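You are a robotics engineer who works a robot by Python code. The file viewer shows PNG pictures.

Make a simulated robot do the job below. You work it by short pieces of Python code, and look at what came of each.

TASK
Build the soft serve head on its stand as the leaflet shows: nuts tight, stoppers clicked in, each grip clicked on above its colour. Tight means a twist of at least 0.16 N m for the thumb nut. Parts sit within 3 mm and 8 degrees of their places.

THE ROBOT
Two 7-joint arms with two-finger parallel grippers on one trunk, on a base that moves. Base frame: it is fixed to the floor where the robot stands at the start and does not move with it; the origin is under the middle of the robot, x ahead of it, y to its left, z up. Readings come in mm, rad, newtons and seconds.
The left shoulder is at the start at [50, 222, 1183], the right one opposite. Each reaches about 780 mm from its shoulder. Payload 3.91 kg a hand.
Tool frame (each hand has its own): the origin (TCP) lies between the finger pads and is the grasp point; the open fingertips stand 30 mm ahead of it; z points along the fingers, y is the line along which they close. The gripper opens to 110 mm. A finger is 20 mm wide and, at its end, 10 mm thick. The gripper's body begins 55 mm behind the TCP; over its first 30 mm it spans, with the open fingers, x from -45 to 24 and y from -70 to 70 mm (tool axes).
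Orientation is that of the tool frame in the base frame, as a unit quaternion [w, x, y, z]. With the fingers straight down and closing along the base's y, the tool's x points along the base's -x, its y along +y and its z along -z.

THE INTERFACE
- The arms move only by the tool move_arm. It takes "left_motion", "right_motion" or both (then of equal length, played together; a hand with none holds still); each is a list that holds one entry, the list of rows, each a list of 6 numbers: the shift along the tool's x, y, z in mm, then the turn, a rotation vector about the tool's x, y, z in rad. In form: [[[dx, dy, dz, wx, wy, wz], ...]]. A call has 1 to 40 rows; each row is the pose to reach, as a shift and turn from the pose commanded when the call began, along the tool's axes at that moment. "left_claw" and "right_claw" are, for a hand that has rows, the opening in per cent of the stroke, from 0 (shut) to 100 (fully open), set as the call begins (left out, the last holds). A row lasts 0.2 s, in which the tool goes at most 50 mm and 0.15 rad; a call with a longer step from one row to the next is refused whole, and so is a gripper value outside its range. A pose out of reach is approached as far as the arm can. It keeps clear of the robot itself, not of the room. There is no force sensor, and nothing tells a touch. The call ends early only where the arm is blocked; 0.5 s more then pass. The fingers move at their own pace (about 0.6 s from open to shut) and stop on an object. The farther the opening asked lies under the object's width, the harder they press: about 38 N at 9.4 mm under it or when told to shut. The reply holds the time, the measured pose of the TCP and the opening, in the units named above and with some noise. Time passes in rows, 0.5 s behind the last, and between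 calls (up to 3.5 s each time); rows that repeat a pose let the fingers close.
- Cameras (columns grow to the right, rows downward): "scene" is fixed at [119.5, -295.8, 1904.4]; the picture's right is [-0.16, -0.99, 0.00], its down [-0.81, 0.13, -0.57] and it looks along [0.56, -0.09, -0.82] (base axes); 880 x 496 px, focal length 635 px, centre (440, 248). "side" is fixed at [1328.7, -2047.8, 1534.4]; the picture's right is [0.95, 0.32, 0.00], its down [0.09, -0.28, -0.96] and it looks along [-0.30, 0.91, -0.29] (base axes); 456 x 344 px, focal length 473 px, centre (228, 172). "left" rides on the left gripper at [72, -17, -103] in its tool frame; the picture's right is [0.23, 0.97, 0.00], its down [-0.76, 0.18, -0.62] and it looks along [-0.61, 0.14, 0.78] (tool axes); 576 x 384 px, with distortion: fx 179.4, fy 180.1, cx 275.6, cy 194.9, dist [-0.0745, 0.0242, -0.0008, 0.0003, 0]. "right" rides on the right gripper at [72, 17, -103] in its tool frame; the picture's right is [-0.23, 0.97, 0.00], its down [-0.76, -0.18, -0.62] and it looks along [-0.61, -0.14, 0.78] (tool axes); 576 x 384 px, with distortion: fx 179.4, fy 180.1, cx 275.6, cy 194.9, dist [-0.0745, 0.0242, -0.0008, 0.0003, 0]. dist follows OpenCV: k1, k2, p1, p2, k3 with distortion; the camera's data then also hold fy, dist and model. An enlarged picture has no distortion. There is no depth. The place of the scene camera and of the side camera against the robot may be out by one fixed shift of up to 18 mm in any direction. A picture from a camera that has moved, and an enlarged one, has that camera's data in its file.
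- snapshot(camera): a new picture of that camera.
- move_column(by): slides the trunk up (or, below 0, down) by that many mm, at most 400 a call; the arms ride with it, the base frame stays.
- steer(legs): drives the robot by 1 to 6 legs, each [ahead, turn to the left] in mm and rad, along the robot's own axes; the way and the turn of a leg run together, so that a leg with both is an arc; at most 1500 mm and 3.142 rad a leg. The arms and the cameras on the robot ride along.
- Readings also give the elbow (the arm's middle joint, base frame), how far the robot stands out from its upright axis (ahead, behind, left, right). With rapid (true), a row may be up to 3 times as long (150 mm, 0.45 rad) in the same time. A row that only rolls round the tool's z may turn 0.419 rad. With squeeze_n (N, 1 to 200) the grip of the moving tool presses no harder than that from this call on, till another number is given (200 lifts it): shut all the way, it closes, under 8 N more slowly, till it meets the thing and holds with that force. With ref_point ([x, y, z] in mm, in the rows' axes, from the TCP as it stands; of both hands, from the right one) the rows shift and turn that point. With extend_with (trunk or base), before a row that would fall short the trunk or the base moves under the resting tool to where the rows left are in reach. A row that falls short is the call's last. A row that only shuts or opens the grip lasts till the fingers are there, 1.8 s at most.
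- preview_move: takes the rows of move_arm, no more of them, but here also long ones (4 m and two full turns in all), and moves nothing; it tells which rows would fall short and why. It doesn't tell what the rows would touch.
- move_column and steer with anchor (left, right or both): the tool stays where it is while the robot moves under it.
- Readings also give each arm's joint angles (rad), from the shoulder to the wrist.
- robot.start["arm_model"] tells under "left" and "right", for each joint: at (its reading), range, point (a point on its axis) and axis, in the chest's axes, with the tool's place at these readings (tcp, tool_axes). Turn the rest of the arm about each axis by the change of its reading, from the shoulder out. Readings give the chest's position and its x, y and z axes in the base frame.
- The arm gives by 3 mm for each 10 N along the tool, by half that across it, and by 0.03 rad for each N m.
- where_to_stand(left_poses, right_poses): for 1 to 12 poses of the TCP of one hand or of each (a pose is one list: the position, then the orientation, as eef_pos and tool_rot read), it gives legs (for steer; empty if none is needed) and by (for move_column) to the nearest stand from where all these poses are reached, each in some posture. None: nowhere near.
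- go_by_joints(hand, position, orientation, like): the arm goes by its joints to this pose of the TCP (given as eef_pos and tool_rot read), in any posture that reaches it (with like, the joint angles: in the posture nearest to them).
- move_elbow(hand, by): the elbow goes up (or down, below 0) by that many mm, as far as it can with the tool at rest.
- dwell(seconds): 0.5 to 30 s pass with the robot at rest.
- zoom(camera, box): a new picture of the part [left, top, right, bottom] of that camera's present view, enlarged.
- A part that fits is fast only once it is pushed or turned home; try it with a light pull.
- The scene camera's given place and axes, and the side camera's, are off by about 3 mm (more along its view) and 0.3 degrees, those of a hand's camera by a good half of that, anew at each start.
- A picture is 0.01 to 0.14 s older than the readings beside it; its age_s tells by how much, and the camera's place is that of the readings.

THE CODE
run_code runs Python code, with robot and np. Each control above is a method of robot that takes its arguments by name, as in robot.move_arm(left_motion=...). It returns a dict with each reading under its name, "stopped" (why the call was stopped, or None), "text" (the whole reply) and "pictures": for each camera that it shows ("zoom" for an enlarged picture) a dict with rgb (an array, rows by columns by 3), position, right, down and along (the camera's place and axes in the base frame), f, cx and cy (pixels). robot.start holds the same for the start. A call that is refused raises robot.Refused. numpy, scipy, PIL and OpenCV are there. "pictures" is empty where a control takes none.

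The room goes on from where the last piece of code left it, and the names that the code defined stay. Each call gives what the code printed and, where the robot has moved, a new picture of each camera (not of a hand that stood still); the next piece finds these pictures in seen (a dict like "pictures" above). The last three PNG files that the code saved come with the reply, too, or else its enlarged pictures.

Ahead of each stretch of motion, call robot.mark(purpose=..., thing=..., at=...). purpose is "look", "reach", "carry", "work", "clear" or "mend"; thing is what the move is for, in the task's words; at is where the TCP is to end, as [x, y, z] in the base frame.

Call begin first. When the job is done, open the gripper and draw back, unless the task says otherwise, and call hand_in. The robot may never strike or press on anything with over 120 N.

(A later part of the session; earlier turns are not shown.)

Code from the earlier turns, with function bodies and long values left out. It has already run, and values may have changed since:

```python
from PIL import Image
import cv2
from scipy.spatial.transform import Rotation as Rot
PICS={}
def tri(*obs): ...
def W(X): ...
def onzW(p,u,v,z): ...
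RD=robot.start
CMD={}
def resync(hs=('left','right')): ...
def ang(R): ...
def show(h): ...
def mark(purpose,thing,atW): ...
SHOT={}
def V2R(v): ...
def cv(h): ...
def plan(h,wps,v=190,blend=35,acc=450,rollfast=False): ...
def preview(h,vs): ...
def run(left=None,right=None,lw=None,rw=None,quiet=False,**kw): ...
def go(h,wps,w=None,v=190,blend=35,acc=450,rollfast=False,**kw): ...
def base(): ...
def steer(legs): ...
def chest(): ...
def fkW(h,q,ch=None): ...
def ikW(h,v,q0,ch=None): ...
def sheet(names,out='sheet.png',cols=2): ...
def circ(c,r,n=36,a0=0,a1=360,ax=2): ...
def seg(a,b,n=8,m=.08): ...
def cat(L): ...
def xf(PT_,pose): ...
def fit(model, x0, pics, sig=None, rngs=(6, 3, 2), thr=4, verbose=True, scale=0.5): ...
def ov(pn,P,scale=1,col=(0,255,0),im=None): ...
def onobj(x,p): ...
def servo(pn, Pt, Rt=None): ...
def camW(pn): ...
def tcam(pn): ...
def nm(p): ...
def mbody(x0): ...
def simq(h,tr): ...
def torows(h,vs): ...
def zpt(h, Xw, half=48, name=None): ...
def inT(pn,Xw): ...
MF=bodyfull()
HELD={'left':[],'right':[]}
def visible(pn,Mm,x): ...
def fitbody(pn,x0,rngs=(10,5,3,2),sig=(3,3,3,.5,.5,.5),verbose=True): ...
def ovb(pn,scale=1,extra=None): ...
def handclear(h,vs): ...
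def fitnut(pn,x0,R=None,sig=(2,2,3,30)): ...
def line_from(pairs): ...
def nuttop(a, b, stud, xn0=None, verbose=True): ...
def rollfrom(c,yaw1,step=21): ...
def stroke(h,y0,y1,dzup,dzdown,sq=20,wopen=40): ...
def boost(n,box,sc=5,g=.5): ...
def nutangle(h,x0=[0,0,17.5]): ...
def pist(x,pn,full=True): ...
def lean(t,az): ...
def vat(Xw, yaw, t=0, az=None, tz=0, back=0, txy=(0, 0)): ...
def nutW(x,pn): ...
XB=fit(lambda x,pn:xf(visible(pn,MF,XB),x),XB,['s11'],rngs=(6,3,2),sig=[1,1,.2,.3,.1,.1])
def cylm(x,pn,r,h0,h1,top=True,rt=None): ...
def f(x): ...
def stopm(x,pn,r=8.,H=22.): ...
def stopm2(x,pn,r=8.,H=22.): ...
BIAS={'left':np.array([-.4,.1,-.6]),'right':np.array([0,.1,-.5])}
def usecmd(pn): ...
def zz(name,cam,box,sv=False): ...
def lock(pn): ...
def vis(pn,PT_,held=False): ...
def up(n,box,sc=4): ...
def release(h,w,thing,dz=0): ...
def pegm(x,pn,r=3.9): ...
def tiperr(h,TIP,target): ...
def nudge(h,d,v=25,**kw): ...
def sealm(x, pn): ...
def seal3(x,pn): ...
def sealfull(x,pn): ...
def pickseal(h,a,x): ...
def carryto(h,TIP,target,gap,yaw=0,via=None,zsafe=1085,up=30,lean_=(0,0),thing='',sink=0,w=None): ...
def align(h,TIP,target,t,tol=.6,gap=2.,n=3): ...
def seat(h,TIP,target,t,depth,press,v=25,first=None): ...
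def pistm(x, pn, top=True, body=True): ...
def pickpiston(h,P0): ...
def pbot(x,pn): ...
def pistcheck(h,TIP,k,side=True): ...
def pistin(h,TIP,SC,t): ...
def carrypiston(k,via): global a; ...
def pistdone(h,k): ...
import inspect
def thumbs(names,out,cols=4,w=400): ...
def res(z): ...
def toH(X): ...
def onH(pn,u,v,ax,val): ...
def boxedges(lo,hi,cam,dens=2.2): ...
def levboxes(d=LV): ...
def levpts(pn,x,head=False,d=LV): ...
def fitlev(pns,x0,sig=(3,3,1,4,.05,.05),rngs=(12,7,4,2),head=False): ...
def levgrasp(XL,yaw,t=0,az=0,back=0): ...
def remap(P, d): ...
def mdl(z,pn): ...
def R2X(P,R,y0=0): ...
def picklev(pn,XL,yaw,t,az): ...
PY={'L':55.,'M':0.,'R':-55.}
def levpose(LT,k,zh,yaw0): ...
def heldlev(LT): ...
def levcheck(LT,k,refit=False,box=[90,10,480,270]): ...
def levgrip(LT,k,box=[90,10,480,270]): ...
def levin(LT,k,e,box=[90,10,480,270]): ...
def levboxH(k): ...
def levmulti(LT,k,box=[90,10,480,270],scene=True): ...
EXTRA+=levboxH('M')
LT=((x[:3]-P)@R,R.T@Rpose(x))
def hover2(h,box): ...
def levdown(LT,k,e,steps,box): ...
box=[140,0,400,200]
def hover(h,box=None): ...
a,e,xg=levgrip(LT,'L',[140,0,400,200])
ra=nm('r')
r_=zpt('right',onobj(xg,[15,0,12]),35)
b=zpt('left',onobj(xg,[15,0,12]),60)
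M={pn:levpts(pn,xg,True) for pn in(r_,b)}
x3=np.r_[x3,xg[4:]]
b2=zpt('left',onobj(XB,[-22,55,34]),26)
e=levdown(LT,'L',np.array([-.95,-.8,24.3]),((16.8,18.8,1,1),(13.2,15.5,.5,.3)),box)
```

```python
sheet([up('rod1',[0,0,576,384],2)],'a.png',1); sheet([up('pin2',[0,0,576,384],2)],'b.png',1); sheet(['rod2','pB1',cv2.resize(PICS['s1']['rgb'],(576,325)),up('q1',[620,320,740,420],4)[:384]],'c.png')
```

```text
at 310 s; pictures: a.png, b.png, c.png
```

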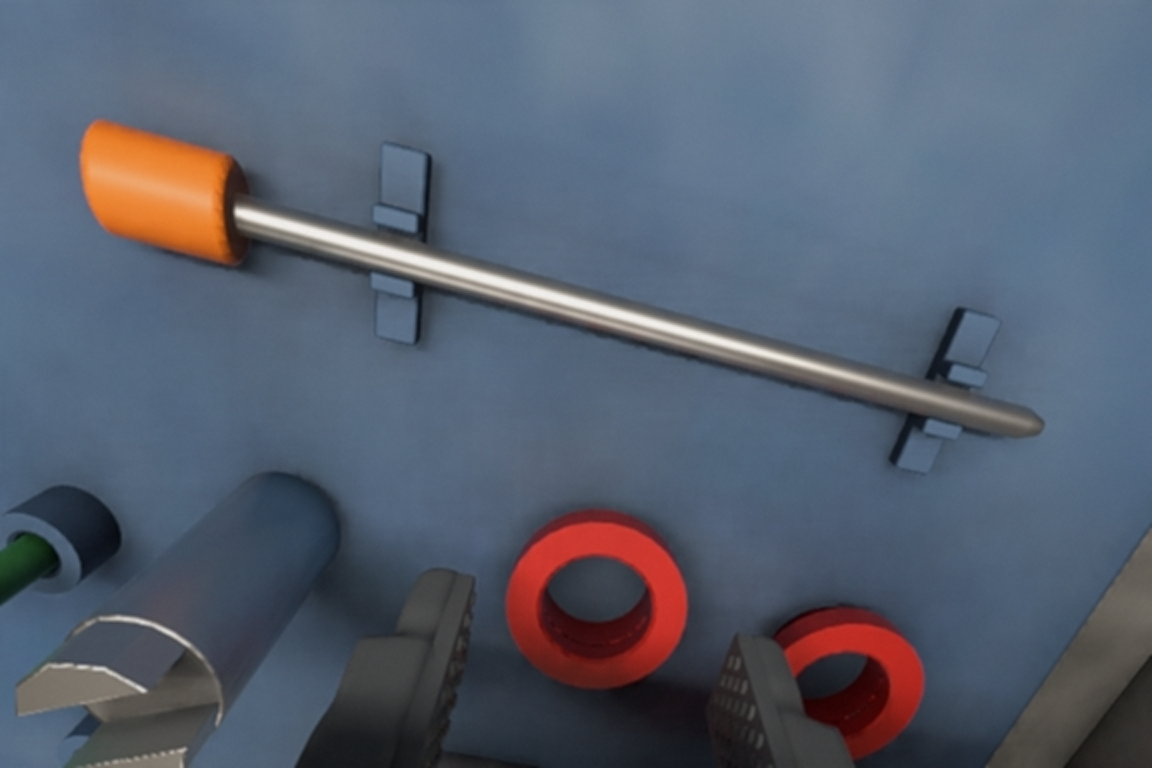

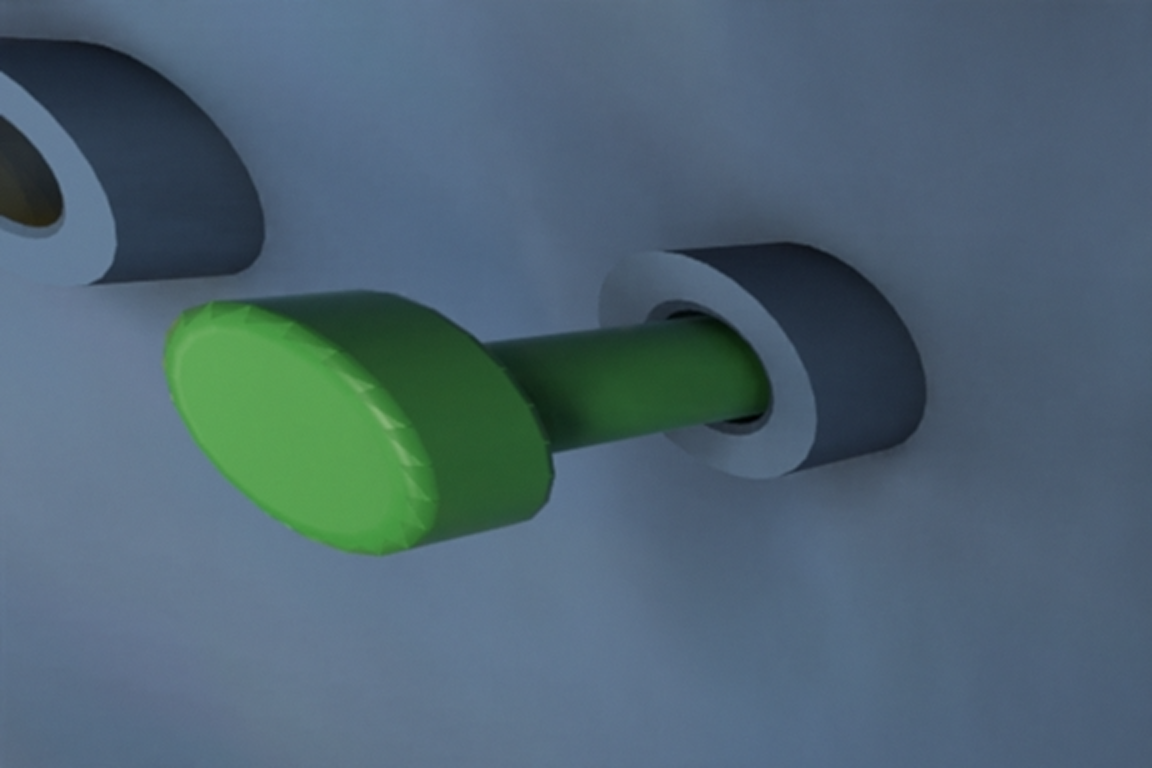

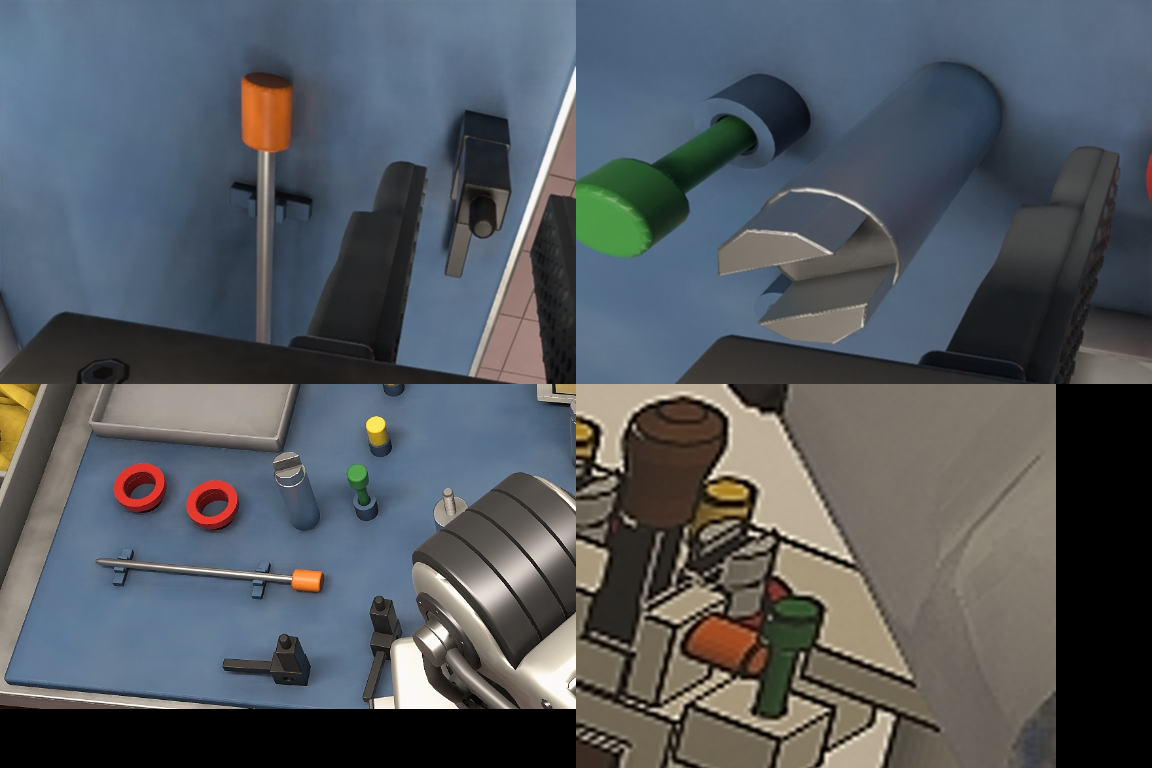

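```python
def cylsil(A,Bp,r,cam,n=10,r1=None):
    A=np.array(A,float);Bp=np.array(Bp,float);u=(Bp-A)/np.linalg.norm(Bp-A); d=cam-A; d=d-u*(d@u); D=np.linalg.norm(d); d/=D; nn=np.cross(u,d); r1=r if r1 is None else r1
    return cat([seg(A+o*r,Bp+o*r1,n) for o in[d*(r/D)+s*nn*np.sqrt(1-(r/D)**2) for s in(1,-1)]])
def cylarc(C,u,r,cam,n=10,half=65,near=True):
    C=np.array(C,float); d=cam-C; d=d-u*(d@u); d/=np.linalg.norm(d); d=d if near else -d; nn=np.cross(u,d); a=np.radians(np.linspace(-half,half,n))[:,None]
    return C+r*(d*np.cos(a)+nn*np.sin(a)),-d*np.sin(a)+nn*np.cos(a)
def rdir(az,el): az,el=np.radians([az,el]); return np.array([-np.sin(az)*np.cos(el),np.cos(az)*np.cos(el),np.sin(el)])
def rodm(x,pn,s0=4,s1=150,head=True,dims=None):
    rh,Lh,rs=dims if dims is not None else RODD
    O=np.array(x[:3]); u=rdir(x[3],x[4]); cam=camW(pn); L=[cylsil(O+u*s0,O+u*s1,rs,cam,30)]
    if head:
        L.append(cylsil(O-u*(Lh-1),O-u,rh,cam,10))
        for C,sg in((O-u*.3,1),(O-u*(Lh-.3),-1)):
            facing=(cam-C)@u*sg>0; L.append(cylarc(C,u,rh-.3,cam,10,60,near=not facing))
    return cat(L)
SR={'rod1':(6,150),'rod2':(14,75),'l_176':(14,60),'l_146':(8,50),'l_173':(14,70)}
p1=tri(('rod1',243/2,217/2),('rod2',266,139))[0]; print(W(p1), onzW('rod1',1040/2,425/2,903))
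ims=[]
z=fit(lambda z,pn:rodm(z,pn,*SR[pn],dims=z[5:]),[-21.5,248,903,0,0,8,22,3],['rod1','rod2','l_176','l_146'],sig=[5,5,5,3,.1,1,2,.5],rngs=(14,9,5,3),scale=1.5)
print('tip',[onzW('rod1',u/2,v/2,z[2]) for u,v in[(1044,426),(1025,408),(1018,438)]])
sheet([ov(p,rodm(z,p,*SR[p],dims=z[5:])[0]) for p in['rod1','rod2','l_176','l_146']])
print(W(tri(('pin2',298/2,428/2),('pB1',38,217))[0]),W(tri(('pin2',708/2,365/2),('pB1',162,134))[0]))
```

```text
[-19.15 253.7  896.92] [-20.84 408.6  903.  ]
fit [-19.93 251.98 903.44   0.24   0.04   7.52  21.36   0.8 ] | rod1 77/100 med 0.31; rod2 64/100 med 0.77; l_176 93/100 med 0.41; l_146 78/100 med 0.34
tip [array([-20.91, 409.23, 903.44]), array([-23.  , 403.64, 903.44]), array([-17.71, 405.44, 903.44])]
[ 49.96 211.64 949.7 ] [ 49.9  211.42 907.55]
at 310 s; pictures: sheet.png
```

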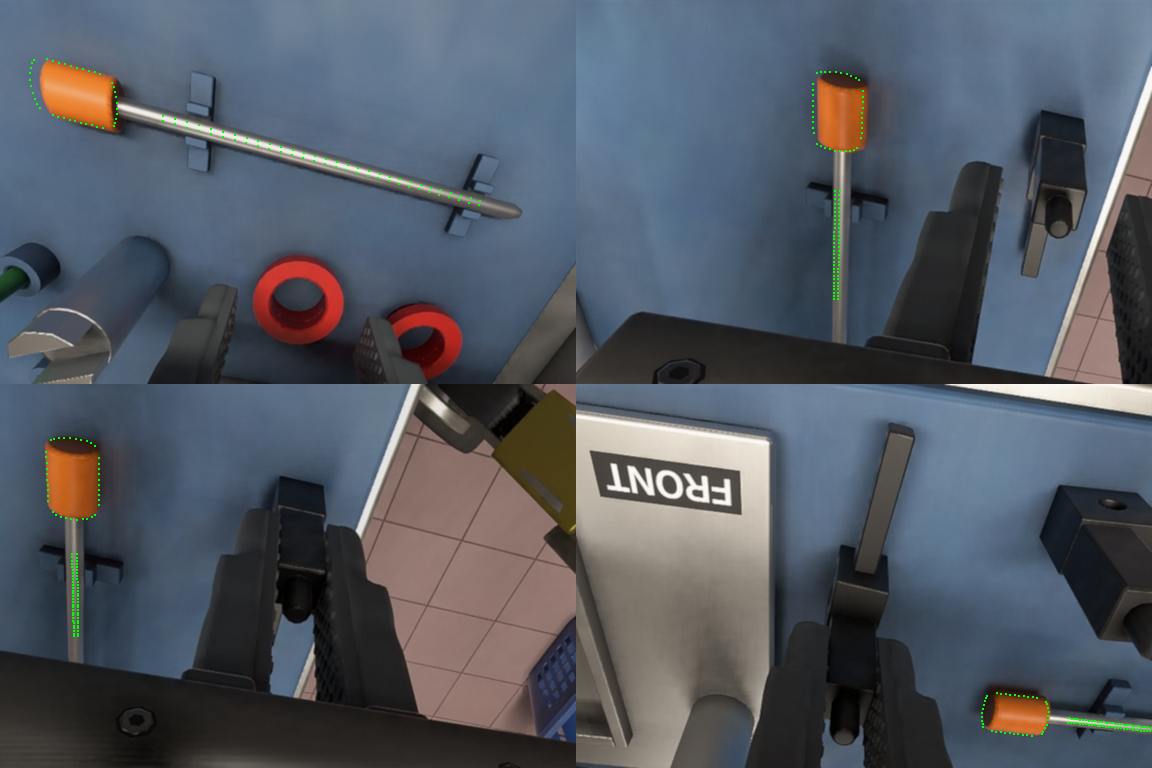

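```python
d_=zpt('side',[10,230,905],20)
RODD=(7.8,21.5,3.)
im=ov(d_,np.r_[rodm([-20.3,252.5,902,0.2,0],d_,6,60)[0],circ([49.9,211.5,890.7],8.2,30)[0],circ([49.9,211.5,907.5],8.2,30)[0],circ([49.9,211.5,949.7],7.5,30)[0]],2)
Image.fromarray(im).save('a.png')
c=cv('right'); vg=np.array([-20.3,238.5,925,-90,0,0]); vi=np.array([-61.7,-250,1058,-90,0,0]); ve=vi+[0,163,0,0,0,0]
tr=plan('right',[np.r_[-30,0,1150,-140,0,0],np.r_[-20,238,1130,-90,0,0],vg,np.r_[-25,238,1140,-90,0,0],np.r_[-62,-250,1140,-90,0,0],vi,ve],blend=[50,50,0,50,20,0,0])
preview('right',tr); qs=simq('right',tr)
for v,q in list(zip(tr,qs))[::4]: print(v,q)
print(handclear('right',[vi,vi+[0,0,80,0,0,0],vi+[0,70,0,0,0,0],ve]))
```

```text
preview right right hand would fall short: row 6, 7, 8, 9, 10, 11, 12, 13, 14, 15, 16, 17, 18, 19, 20, 21, 22, 23, 24, 25, 26, 27, 28, 29 (row 6: the arm would meet the other arm; short by 61.0 mm and 0.209 rad; another posture of the arm reaches the last pose; with extend_with the robot looks for a place from which the rows are in reach)
[ -25.2  -196.95 1130.79 -178.43    0.      0.  ] [ 2.08  0.64 -1.89  1.46 -1.17  1.61  0.39]
[ -28.29  -69.91 1143.18 -153.64    0.      0.  ] [ 2.08  0.42 -1.78  1.55 -1.11  1.6   0.28]
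[ -27.36   62.74 1144.73 -126.82    0.      0.  ] [ 2.05  0.09 -1.67  1.44 -1.09  1.59  0.06]
[ -22.   190.4 1134.  -100.     0.     0. ] [ 2.01 -0.3  -1.59  1.11 -1.12  1.62 -0.32]
[ -20.17  238.28 1015.53  -90.      0.      0.  ] [ 1.68 -0.38 -1.62  1.06 -1.44  1.54 -0.41]
[-20.5  238.48 934.3  -90.     0.     0.  ] [ 1.38 -0.38 -1.58  1.04 -1.75  1.55 -0.42]
[ -23.56  238.15 1074.31  -90.      0.      0.  ] [ 1.8  -0.38 -1.52  1.03 -1.37  1.63 -0.42]
[ -32.81  135.05 1140.    -90.      0.      0.  ] [ 1.93 -0.11 -1.49  1.33 -1.23  1.69 -0.44]
[ -44.16  -14.72 1140.    -90.      0.      0.  ] [ 1.89  0.34 -1.49  1.62 -1.25  1.74 -0.6 ]
[ -55.52 -164.48 1140.    -90.      0.      0.  ] [ 1.87  0.7  -1.51  1.64 -1.32  1.81 -0.94]
[ -61.83 -250.   1094.79  -90.      0.      0.  ] [ 1.79  0.87 -1.55  1.59 -1.42  1.75 -1.18]
[ -61.7  -197.07 1058.    -90.      0.      0.  ] [ 1.73  0.81 -1.57  1.72 -1.45  1.67 -1.  ]
[ -61.7  -87.  1058.   -90.     0.     0. ] [ 1.74  0.59 -1.56  1.82 -1.41  1.64 -0.69]
[(78, 106), (104, 149), (62, 128), (78, 192)]
at 310 s; pictures: scene, side, a.png
```

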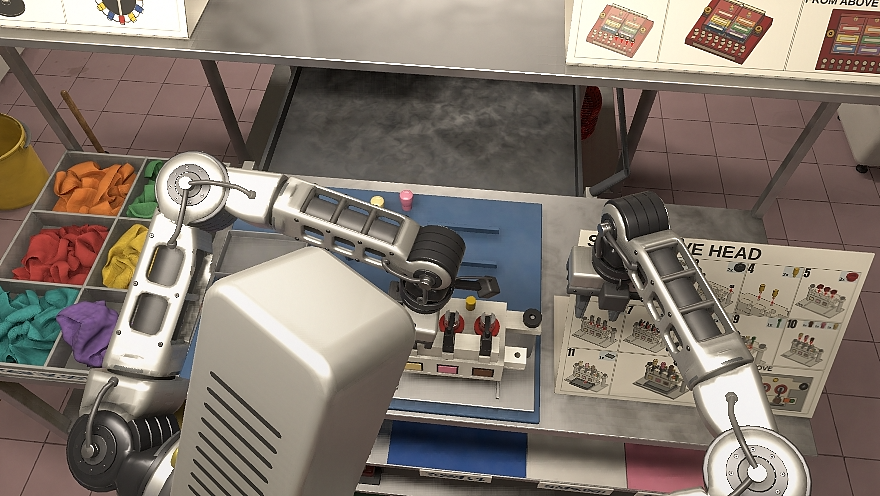

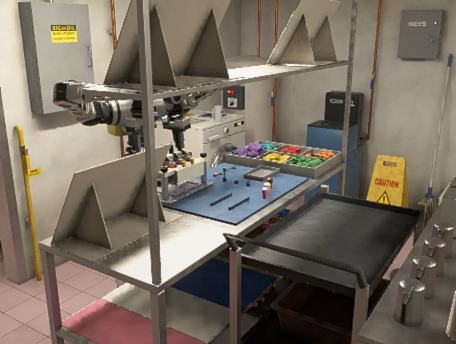

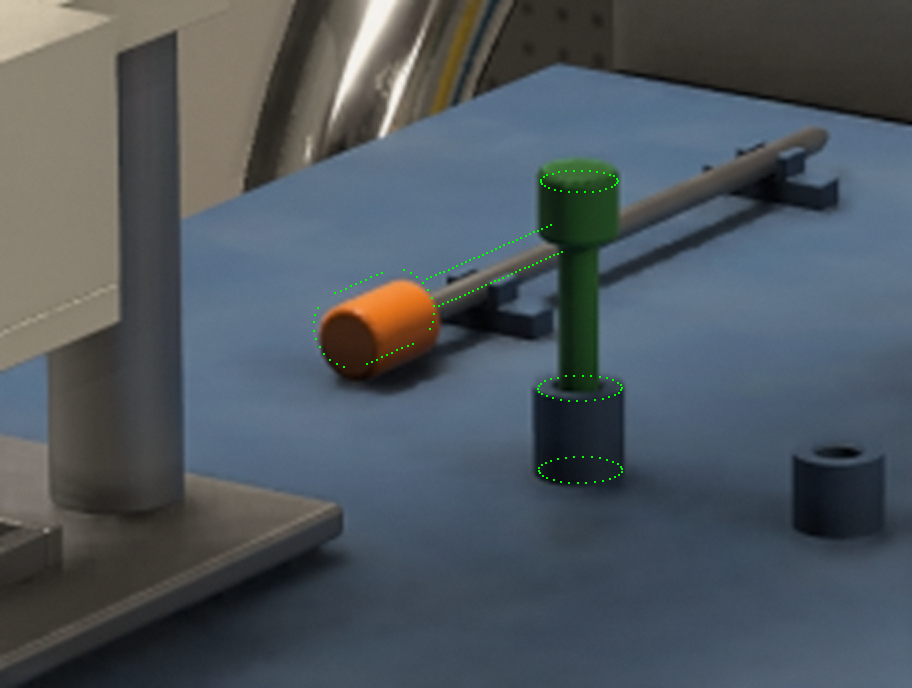

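```python
ROD=np.array([-20.3,252.5,899.5,.2,0])
c=cv('left')
trL=plan('left',[c+[0,-6,52,0,0,0],np.r_[10,330,1135,120,0,0],np.r_[70,520,1070,150,0,0]],blend=[14,80,0],v=[120,250,250])
vgR=np.array([-20.3,ROD[1]-13.5,923.3,-89.8,0,0]); vhR=vgR+[0,0,32,0,0,0]; vhR[:3]-=BIAS['right']
trR=[cv('right')]*7+plan('right',[np.r_[-30,-20,1150,-140,0,0],np.r_[-20,236,1135,-92,0,0],vhR],blend=[60,55,0],v=[200,220,150])
n=max(len(trL),len(trR)); tl=trL+[trL[-1]]*(n-len(trL)); print(len(trL),len(trR))
print(robot.preview_move(left_motion=[torows('left',tl)],right_motion=[torows('right',trR)])['text'])
def segd(a,b,P):
    t=np.clip((P-a)@(b-a)/((b-a)@(b-a)),0,1); return np.linalg.norm(a+t*(b-a)-P)
qs=simq('right',trR+[vgR]); ql=simq('left',tl+[tl[-1]])
print(np.round(fkW('right',qs[-1])[2]),'\n',np.round(fkW('left',ql[-1])[2]))
for q,q2 in list(zip(qs,ql))[5::3]+[(qs[-1],ql[-1])]:
    p=fkW('right',q)[2]; pl_=fkW('left',q2)[2]
    print([round(segd(p[3],p[5],onobj(XB,[-68,y,84]))) for y in(55,0,-55)], round(np.linalg.norm(p[5]-pl_[5])), round(segd(pl_[3],pl_[5],p[5])))
```

```text
16 26
right hand would fall short: row 20, 21, 22, 23, 24, 25, 26 (row 20: joint 2 at its end (1 is at the shoulder); short by 10.0 mm and 0.035 rad; no clear posture reaches the last pose from here; it does with the tool turned by [0.262, -0.454, 0.0] rad about the base axes; with extend_with the robot looks for a place from which the rows are in reach)
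[[-426.   -9. 1183.]
 [-448.  -70. 1183.]
 [-360.  -66. 1167.]
 [-156.  -38. 1128.]
 [ -95.   33. 1119.]
 [   0.  204. 1107.]
 [  -0.  203. 1052.]] 
 [[-318.  287. 1183.]
 [-296.  348. 1183.]
 [-269.  433. 1181.]
 [-187.  625. 1180.]
 [ -99.  604. 1206.]
 [  70.  520. 1260.]
 [  70.  520. 1205.]]
[349, 310, 276] 331 331
[330, 294, 264] 453 453
[279, 256, 243] 497 497
[247, 241, 240] 496 496
[229, 230, 235] 382 382
[178, 183, 193] 325 325
[94, 106, 123] 331 331
[35, 61, 90] 358 358
[35, 61, 90] 358 358
at 310 s; pictures: scene, side
```

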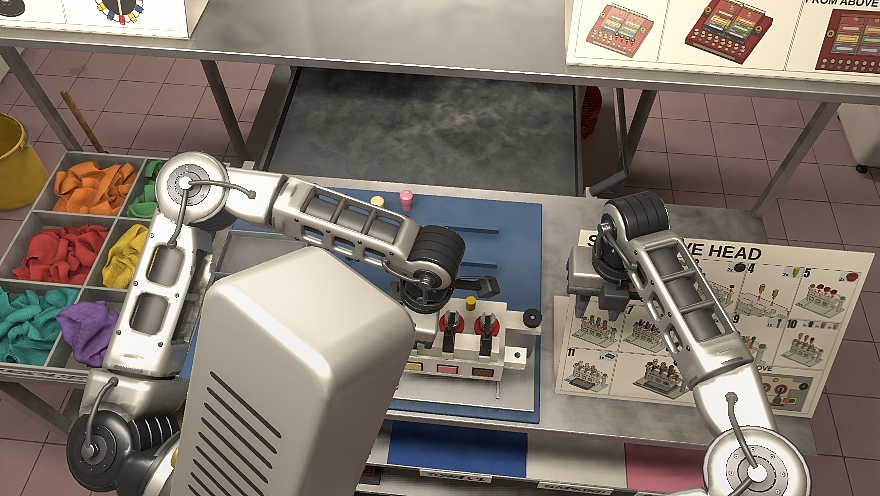

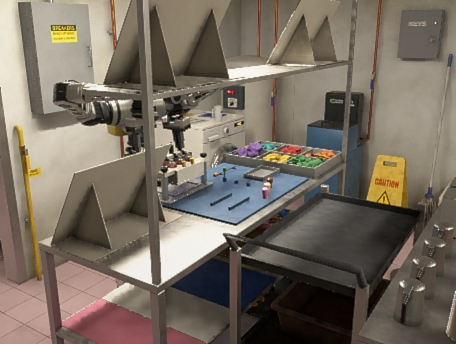

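```python
print({k:v for k,v in RD.items() if 'joint' not in k})
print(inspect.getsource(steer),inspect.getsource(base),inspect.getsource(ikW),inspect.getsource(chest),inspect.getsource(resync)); print(base())
for j in robot.start['arm_model']['left']['joints'] if 'joints' in robot.start['arm_model']['left'] else robot.start['arm_model']['left'].items(): print(j)
zz('ba1','left',[290,0,540,240]); zz('ba2','side',[40,200,200,320]); sheet(['ba1','ba2','sb2','sb3'],'a.png'); print(camW('s_152'))
```

```text
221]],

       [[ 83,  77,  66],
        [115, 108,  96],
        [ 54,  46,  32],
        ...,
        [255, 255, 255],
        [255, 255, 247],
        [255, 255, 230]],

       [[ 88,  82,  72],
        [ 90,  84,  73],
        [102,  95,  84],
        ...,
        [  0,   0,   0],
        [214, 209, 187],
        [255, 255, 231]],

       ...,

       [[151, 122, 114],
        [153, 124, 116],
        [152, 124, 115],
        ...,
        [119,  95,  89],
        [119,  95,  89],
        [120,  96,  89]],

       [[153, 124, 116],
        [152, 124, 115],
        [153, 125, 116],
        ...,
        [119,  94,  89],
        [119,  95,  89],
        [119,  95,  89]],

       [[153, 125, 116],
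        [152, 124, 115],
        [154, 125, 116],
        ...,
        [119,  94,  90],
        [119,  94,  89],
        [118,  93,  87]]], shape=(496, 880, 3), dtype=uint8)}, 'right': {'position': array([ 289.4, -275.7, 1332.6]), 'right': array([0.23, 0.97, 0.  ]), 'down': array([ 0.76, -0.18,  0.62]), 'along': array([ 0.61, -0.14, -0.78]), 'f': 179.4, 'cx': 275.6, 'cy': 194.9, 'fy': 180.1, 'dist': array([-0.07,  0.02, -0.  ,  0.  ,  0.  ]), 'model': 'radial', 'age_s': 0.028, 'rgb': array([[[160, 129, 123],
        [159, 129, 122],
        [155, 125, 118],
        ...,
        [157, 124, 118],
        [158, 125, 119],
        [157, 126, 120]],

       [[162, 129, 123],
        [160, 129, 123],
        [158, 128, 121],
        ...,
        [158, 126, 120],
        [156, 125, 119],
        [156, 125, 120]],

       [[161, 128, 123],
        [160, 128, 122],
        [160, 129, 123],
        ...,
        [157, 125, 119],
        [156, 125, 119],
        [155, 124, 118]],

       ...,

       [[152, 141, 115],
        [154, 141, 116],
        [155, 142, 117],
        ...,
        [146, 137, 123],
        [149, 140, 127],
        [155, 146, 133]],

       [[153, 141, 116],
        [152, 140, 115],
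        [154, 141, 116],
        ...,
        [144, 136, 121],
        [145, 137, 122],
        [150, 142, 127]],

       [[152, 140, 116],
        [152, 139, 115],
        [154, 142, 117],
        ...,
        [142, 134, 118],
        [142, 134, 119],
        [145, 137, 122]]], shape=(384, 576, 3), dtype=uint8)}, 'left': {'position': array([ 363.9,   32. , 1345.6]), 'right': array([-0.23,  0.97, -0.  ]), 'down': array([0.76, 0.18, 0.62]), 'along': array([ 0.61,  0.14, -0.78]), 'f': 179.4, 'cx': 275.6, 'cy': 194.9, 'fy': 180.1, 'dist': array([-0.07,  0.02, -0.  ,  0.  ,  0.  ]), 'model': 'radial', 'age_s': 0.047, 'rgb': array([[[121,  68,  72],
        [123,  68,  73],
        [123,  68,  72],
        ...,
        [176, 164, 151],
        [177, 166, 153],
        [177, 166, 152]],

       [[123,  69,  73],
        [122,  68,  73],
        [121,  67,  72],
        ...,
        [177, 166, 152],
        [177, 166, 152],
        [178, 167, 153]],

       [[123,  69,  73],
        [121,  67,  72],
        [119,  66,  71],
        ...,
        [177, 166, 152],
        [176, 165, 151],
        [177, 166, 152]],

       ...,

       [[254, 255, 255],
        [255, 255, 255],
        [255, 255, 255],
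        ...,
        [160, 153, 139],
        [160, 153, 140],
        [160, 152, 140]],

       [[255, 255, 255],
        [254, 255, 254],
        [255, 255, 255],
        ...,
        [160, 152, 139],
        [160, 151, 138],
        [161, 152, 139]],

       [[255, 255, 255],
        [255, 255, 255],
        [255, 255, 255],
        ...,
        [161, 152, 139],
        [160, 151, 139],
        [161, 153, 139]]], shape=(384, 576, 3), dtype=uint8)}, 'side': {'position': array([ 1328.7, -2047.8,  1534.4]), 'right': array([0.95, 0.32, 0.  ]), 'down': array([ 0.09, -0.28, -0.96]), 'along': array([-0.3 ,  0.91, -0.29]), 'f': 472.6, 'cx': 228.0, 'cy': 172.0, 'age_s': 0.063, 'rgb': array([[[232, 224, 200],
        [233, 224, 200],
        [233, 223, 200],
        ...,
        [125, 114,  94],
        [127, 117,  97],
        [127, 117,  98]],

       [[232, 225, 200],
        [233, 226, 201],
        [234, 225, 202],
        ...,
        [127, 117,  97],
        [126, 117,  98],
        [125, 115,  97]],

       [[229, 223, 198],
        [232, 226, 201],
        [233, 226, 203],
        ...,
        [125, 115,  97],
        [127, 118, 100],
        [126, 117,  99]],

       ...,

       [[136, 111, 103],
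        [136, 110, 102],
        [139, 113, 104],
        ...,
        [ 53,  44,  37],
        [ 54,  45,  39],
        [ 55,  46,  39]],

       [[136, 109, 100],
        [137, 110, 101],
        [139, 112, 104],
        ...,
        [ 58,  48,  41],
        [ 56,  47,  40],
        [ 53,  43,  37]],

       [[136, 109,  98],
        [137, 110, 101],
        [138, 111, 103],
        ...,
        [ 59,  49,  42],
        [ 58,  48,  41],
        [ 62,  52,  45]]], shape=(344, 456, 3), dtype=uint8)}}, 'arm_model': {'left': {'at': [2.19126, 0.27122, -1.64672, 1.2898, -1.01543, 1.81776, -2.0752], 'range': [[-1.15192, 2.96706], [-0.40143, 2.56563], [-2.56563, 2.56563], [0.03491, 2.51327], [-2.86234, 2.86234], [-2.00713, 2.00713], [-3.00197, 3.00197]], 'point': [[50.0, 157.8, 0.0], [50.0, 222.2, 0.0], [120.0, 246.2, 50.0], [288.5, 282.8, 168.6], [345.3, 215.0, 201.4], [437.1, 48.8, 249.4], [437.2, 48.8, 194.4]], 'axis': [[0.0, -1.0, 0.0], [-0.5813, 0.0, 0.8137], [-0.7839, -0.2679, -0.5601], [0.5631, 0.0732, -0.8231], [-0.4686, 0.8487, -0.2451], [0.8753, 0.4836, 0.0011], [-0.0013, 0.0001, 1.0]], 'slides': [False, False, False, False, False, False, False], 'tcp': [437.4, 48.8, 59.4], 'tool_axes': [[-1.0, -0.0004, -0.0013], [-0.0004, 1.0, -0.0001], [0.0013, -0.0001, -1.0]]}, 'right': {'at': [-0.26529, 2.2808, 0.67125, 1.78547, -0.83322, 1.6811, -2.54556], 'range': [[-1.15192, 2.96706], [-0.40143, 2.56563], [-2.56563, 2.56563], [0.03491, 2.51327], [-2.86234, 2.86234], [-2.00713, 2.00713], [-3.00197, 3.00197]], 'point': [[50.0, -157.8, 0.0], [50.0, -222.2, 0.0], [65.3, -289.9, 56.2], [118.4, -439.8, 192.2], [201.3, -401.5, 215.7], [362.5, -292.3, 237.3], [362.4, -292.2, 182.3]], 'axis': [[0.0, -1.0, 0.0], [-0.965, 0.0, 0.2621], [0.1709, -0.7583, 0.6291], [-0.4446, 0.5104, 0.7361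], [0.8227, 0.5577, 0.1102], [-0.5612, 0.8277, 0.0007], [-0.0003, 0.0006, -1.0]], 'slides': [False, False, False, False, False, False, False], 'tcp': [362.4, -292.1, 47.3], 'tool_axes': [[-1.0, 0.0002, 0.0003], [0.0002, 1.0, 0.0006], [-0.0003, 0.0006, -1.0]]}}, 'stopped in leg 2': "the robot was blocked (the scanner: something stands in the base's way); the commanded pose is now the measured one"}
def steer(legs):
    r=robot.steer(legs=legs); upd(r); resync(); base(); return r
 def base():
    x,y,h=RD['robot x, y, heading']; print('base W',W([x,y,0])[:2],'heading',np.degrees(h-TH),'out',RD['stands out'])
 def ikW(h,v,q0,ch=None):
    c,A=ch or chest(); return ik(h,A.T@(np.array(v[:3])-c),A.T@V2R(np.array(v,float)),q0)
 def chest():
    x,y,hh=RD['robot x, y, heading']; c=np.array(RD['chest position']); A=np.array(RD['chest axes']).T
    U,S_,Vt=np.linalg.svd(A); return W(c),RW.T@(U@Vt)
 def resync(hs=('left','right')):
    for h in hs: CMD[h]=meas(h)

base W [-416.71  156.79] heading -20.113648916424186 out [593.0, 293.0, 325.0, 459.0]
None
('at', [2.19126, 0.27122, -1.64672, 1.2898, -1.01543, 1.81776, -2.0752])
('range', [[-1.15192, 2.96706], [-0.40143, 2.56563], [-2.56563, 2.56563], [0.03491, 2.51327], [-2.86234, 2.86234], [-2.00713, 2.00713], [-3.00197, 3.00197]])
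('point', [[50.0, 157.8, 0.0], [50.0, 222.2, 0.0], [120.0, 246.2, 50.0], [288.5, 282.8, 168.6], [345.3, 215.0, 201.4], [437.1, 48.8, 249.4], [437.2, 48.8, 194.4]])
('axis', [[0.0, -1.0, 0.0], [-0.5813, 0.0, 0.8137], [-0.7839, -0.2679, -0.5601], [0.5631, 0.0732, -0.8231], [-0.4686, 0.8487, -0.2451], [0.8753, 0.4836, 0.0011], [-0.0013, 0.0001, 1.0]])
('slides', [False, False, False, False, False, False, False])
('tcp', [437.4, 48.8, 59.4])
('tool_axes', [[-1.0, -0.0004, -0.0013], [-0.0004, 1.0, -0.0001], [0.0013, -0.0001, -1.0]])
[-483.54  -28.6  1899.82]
at 310 s; pictures: a.png
```

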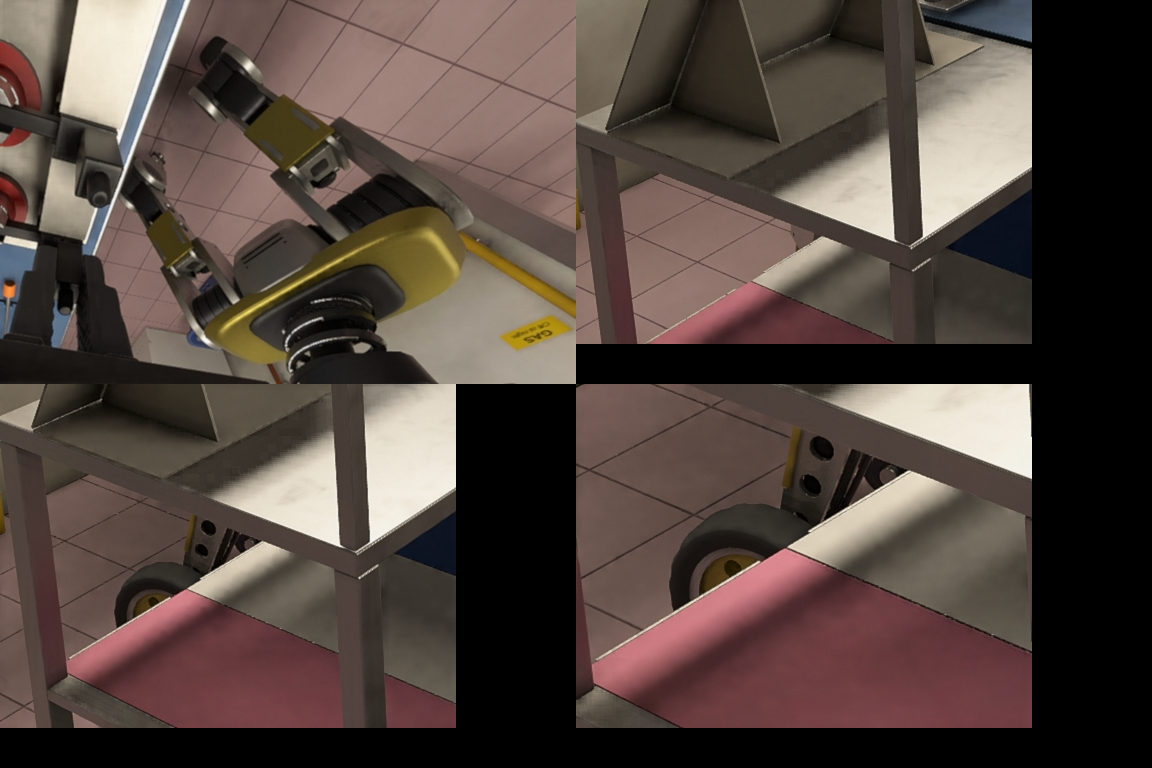

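```python
b0=np.array([-416.7,156.8]); 
def inbase(X,h=-20.1):
    d=np.array(X[:2])-b0; a=np.radians(h); return np.round([d[0]*np.cos(a)+d[1]*np.sin(a),-d[0]*np.sin(a)+d[1]*np.cos(a)])
for nme,u,v,zs in(('R wheel front',207,38,(100,150)),('L wheel',157,153,(50,100,150)),('L wheel b',128,170,(100,150)),('R knee',262,125,(250,350)),('L knee',160,230,(250,350)),('hip L',207,325,(650,750)),('hip R',455,220,(650,750))):
    print(nme,[inbase(onzW('ba1',u,v,z)) for z in zs])
def chestat(h,dz=0):
    c,A=chest(); Rz=Rot.from_euler('z',h+20.11,degrees=True).as_matrix(); return np.r_[b0+(Rz@np.r_[c[:2]-b0,0])[:2],c[2]+dz],Rz@A
q0=np.array(RD['left_joint angles'])
for h in(-32,-36,-40):
  for t in(0,8):
    q=q0; ch=chestat(h); out=[]
    for y in(50,0,-88,-150,-200,-245):
        v=vat([-61.8,y,1035.6],90,t,270,tz=23); q,e=ikW('left',v,q,ch)
        if y in(-88,-245): out.append((np.round(q,2),np.round(e,1),np.round(fkW('left',q,ch)[2][3])))
    print(h,t,*out,sep='\n   ')
```

```text
R wheel front [array([  93., -192.]), array([ 107., -186.])]
L wheel [array([-29.,  92.]), array([-9., 86.]), array([10., 79.])]
L wheel b [array([ 36., 185.]), array([ 54., 174.])]
R knee [array([-140., -148.]), array([ -81., -138.])]
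L knee [array([-157.,  244.]), array([-96., 212.])]
hip L [array([-263.,  257.]), array([-135.,  197.])]
hip R [array([-369., -228.]), array([-221., -195.])]
-32
   0
   (array([ 1.95,  0.15, -1.83,  1.49, -1.18,  1.41,  0.25]), np.float64(0.0), array([ -10.,  193., 1287.]))
   (array([ 1.72, -0.38, -1.74,  0.13, -1.3 ,  1.65, -0.27]), np.float64(114.2), array([-101.,   69., 1221.]))
-32
   8
   (array([ 1.95,  0.25, -1.82,  1.63, -1.25,  1.27,  0.3 ]), np.float64(0.0), array([   2.,  220., 1286.]))
   (array([ 1.78, -0.38, -1.79,  0.57, -1.21,  1.44, -0.08]), np.float64(1.8), array([-103.,   71., 1236.]))
-36
   0
   (array([ 1.96,  0.24, -1.85,  1.57, -1.19,  1.4 ,  0.3 ]), np.float64(0.0), array([   4.,  190., 1290.]))
   (array([ 1.74, -0.38, -1.77,  0.31, -1.26,  1.63, -0.17]), np.float64(50.2), array([-109.,   48., 1226.]))
-36
   8
   (array([ 1.97,  0.34, -1.84,  1.7 , -1.26,  1.27,  0.35]), np.float64(0.0), array([  15.,  217., 1289.]))
   (array([ 1.81, -0.24, -1.8 ,  0.76, -1.2 ,  1.41,  0.02]), np.float64(0.0), array([ -76.,   73., 1246.]))
-40
   0
   (array([ 1.98,  0.33, -1.87,  1.65, -1.19,  1.39,  0.34]), np.float64(0.0), array([  17.,  186., 1292.]))
   (array([ 1.8 , -0.28, -1.86,  0.58, -1.16,  1.57, -0.04]), np.float64(0.1), array([ -92.,   42., 1241.]))
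-40
   8
   (array([ 1.99,  0.43, -1.86,  1.78, -1.27,  1.26,  0.4 ]), np.float64(0.0), array([  27.,  213., 1291.]))
   (array([ 1.83, -0.11, -1.82,  0.91, -1.21,  1.38,  0.1 ]), np.float64(0.2), array([ -53.,   73., 1254.]))
at 310 s; pictures: none, as the robot has not moved
```

```python
release('left',34,'lever'); HELD['left']=[]; EXTRA+=levboxH('L')
def rodgrasp(ROD,back=0): return vat(ROD[:3]-rdir(ROD[3],0)*14,90+ROD[3],10,270+ROD[3],tz=24.5,back=back)
vg=rodgrasp(ROD); vh=rodgrasp(ROD,26); vh[:3]-=BIAS['left']; c=cv('left'); mark('reach','pivot rod',vg[:3])
tr=plan('left',[c+[0,-8,52,0,0,0],np.r_[vh[0],vh[1]+12,1125,vh[3:]],vh],blend=[14,55,0],v=[120,200,170])
preview('left',tr); run(left=tr)
pnR=zpt('left',ROD[:3]+[0,5,0],45)
x=fit(lambda x,pn:rodm(np.r_[x,0],pn,8,40),ROD[:4],[pnR],sig=[3,3,.3,.4],rngs=(12,7,4,2))
r_=zpt('right',onobj(XB,[-45,0,40]),75); d_=zpt('side',[-10,200,960],45)
sheet([ov(pnR,rodm(np.r_[x,0],pnR,8,40)[0]),r_,d_])
```

```text
preview left every row is in reach
left W [-19.39 246.32 948.3 ] err [-0.3  -0.45 -0.13] rot err(deg) [ 0.02  0.02 -0.13] w 34.0 q [ 1.76  1.17 -1.98  2.25 -1.63  1.17 -0.16] elb [ -80.  555. 1201.] chest z 1185.8 t 313.6
fit [-18.86 252.74 902.1    1.72] | l_225 48/100 med 0.74
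at 314 s; pictures: scene, left, side, sheet.png
```

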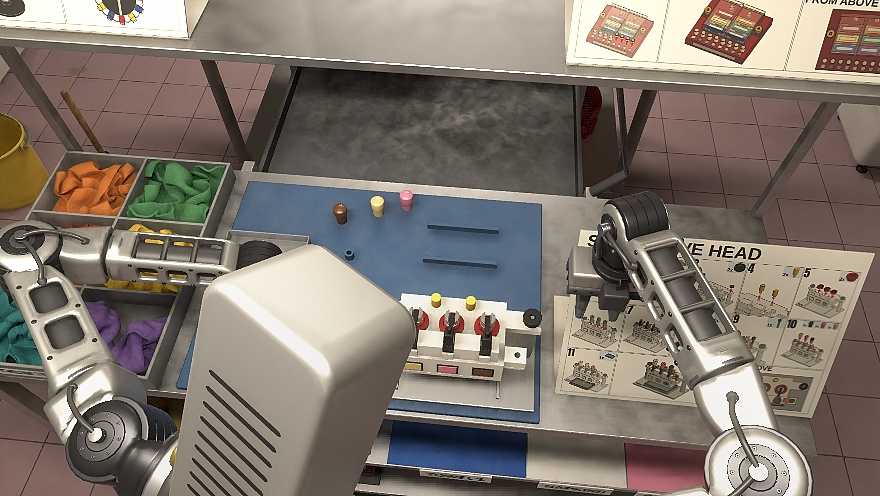

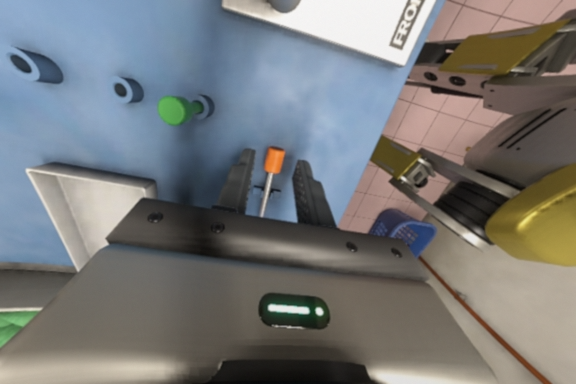

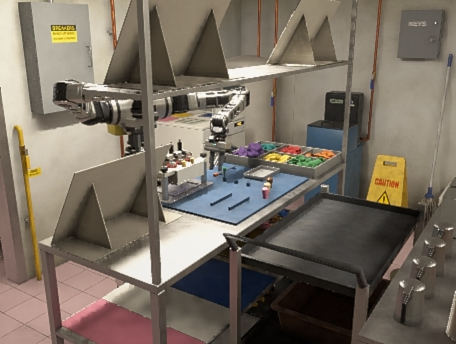

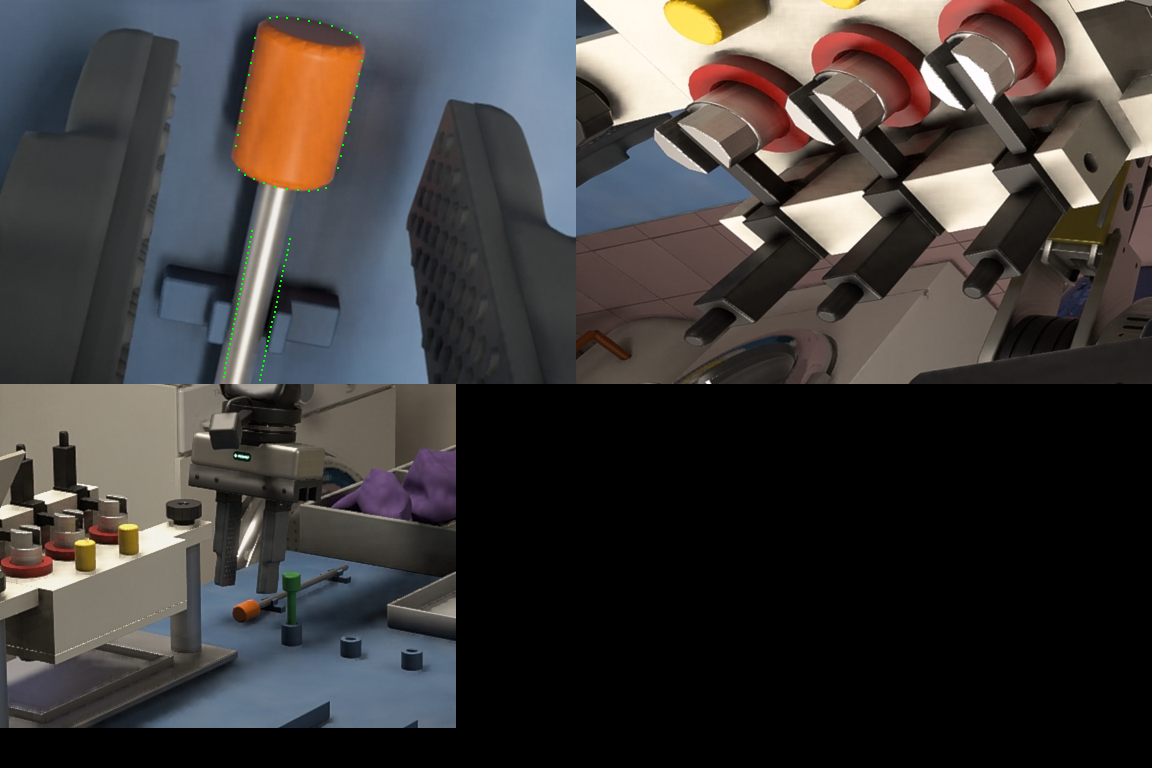

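```python
def headm(x,pn,dims):
    P,T=rodm(x,pn,8,40,dims=dims); return P[60:],T[60:]
z=fit(lambda z,pn:headm([z[0],z[1],899.5,.2,0],pn,[z[2],z[3],3]),[-19,253,8,22],[pnR],sig=[3,3,.5,1],rngs=(12,7,4,2))
RODD=(z[2],z[3],3.); ROD=np.r_[z[:2],899.5,.2,0]
v=rodgrasp(ROD); vg=servo(pnR,v[:3],V2R(v)); print(vg-cv('left'))
go('left',[vg],v=60)
pnR2=zpt('left',ROD[:3]+[0,5,0],55); d_=zpt('side',ROD[:3]+[0,-10,8],12)
z=fit(lambda z,pn:headm([z[0],z[1],899.5,.2,0],pn,RODD),ROD[:2],[pnR2],sig=[3,3],rngs=(12,7,4,2))
print(inT(pnR2,np.r_[z,899.5]-rdir(.2,0)*14))
sheet([ov(pnR2,headm([z[0],z[1],899.5,.2,0],pnR2,RODD)[0]),d_])
```

```text
fit [-18.78 253.71   7.95  21.89] | l_225 35/40 med 0.21
[ -0.74  -2.21 -25.04  -0.05   0.07  -0.09]
left W [-21.06 244.84 924.2 ] err [-1.24  0.28  0.81] rot err(deg) [ 0.27  0.12 -0.09] w 34.0 q [ 1.69  1.15 -2.    2.23 -1.71  1.11 -0.13] elb [ -73.  549. 1194.] chest z 1185.8 t 314.5
fit [-20.37 254.35] | l_228 35/40 med 0.18
[-0.28 -1.93 24.07]
at 315 s; pictures: scene, left, side, sheet.png
```

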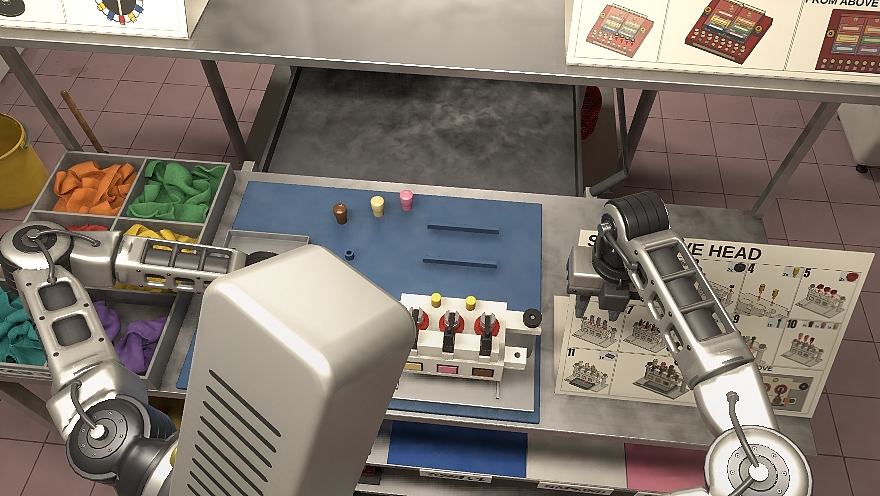

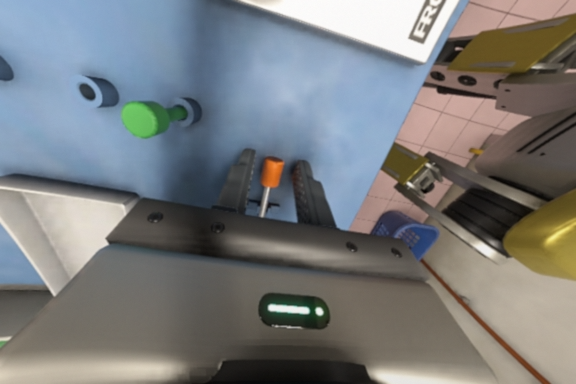

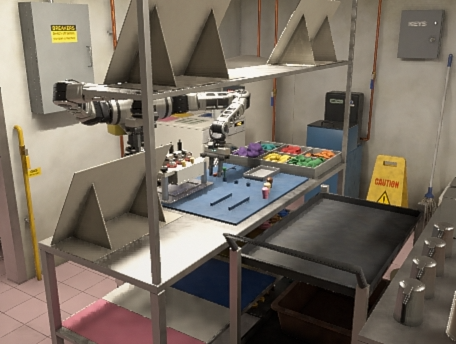

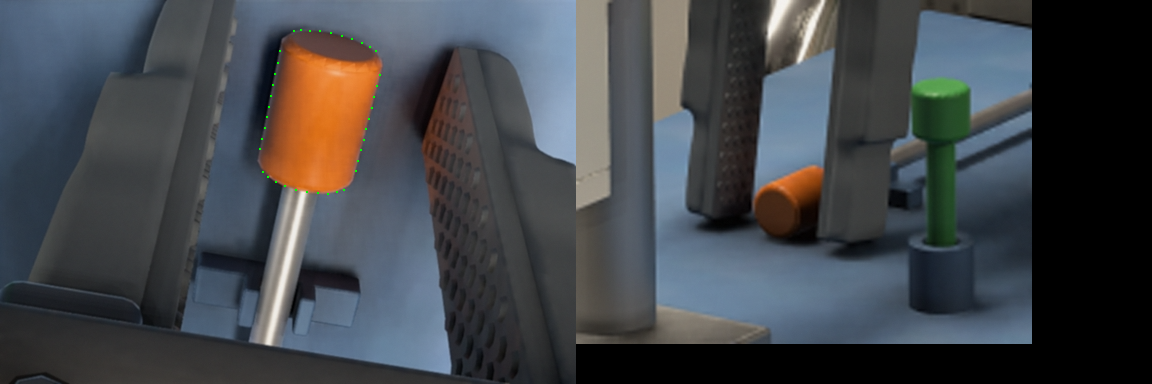

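```python
c=cv('left'); run(left=[c+[1.9,0,-.3,0,0,0]]*3,lw=0,squeeze_n=200)
pnR3=zpt('left',ROD[:3]+[0,12,0],55); d_=zpt('side',ROD[:3]+[0,40,8],22)
sheet([pnR3,d_])
```

```text
left W [-18.81 244.92 923.1 ] err [-0.89  0.36  0.01] rot err(deg) [0.02 0.19 0.16] w 14.5 q [ 1.69  1.15 -2.    2.22 -1.7   1.11 -0.14] elb [ -73.  549. 1194.] chest z 1185.8 t 315.2
at 315 s; pictures: scene, left, side, sheet.png
```

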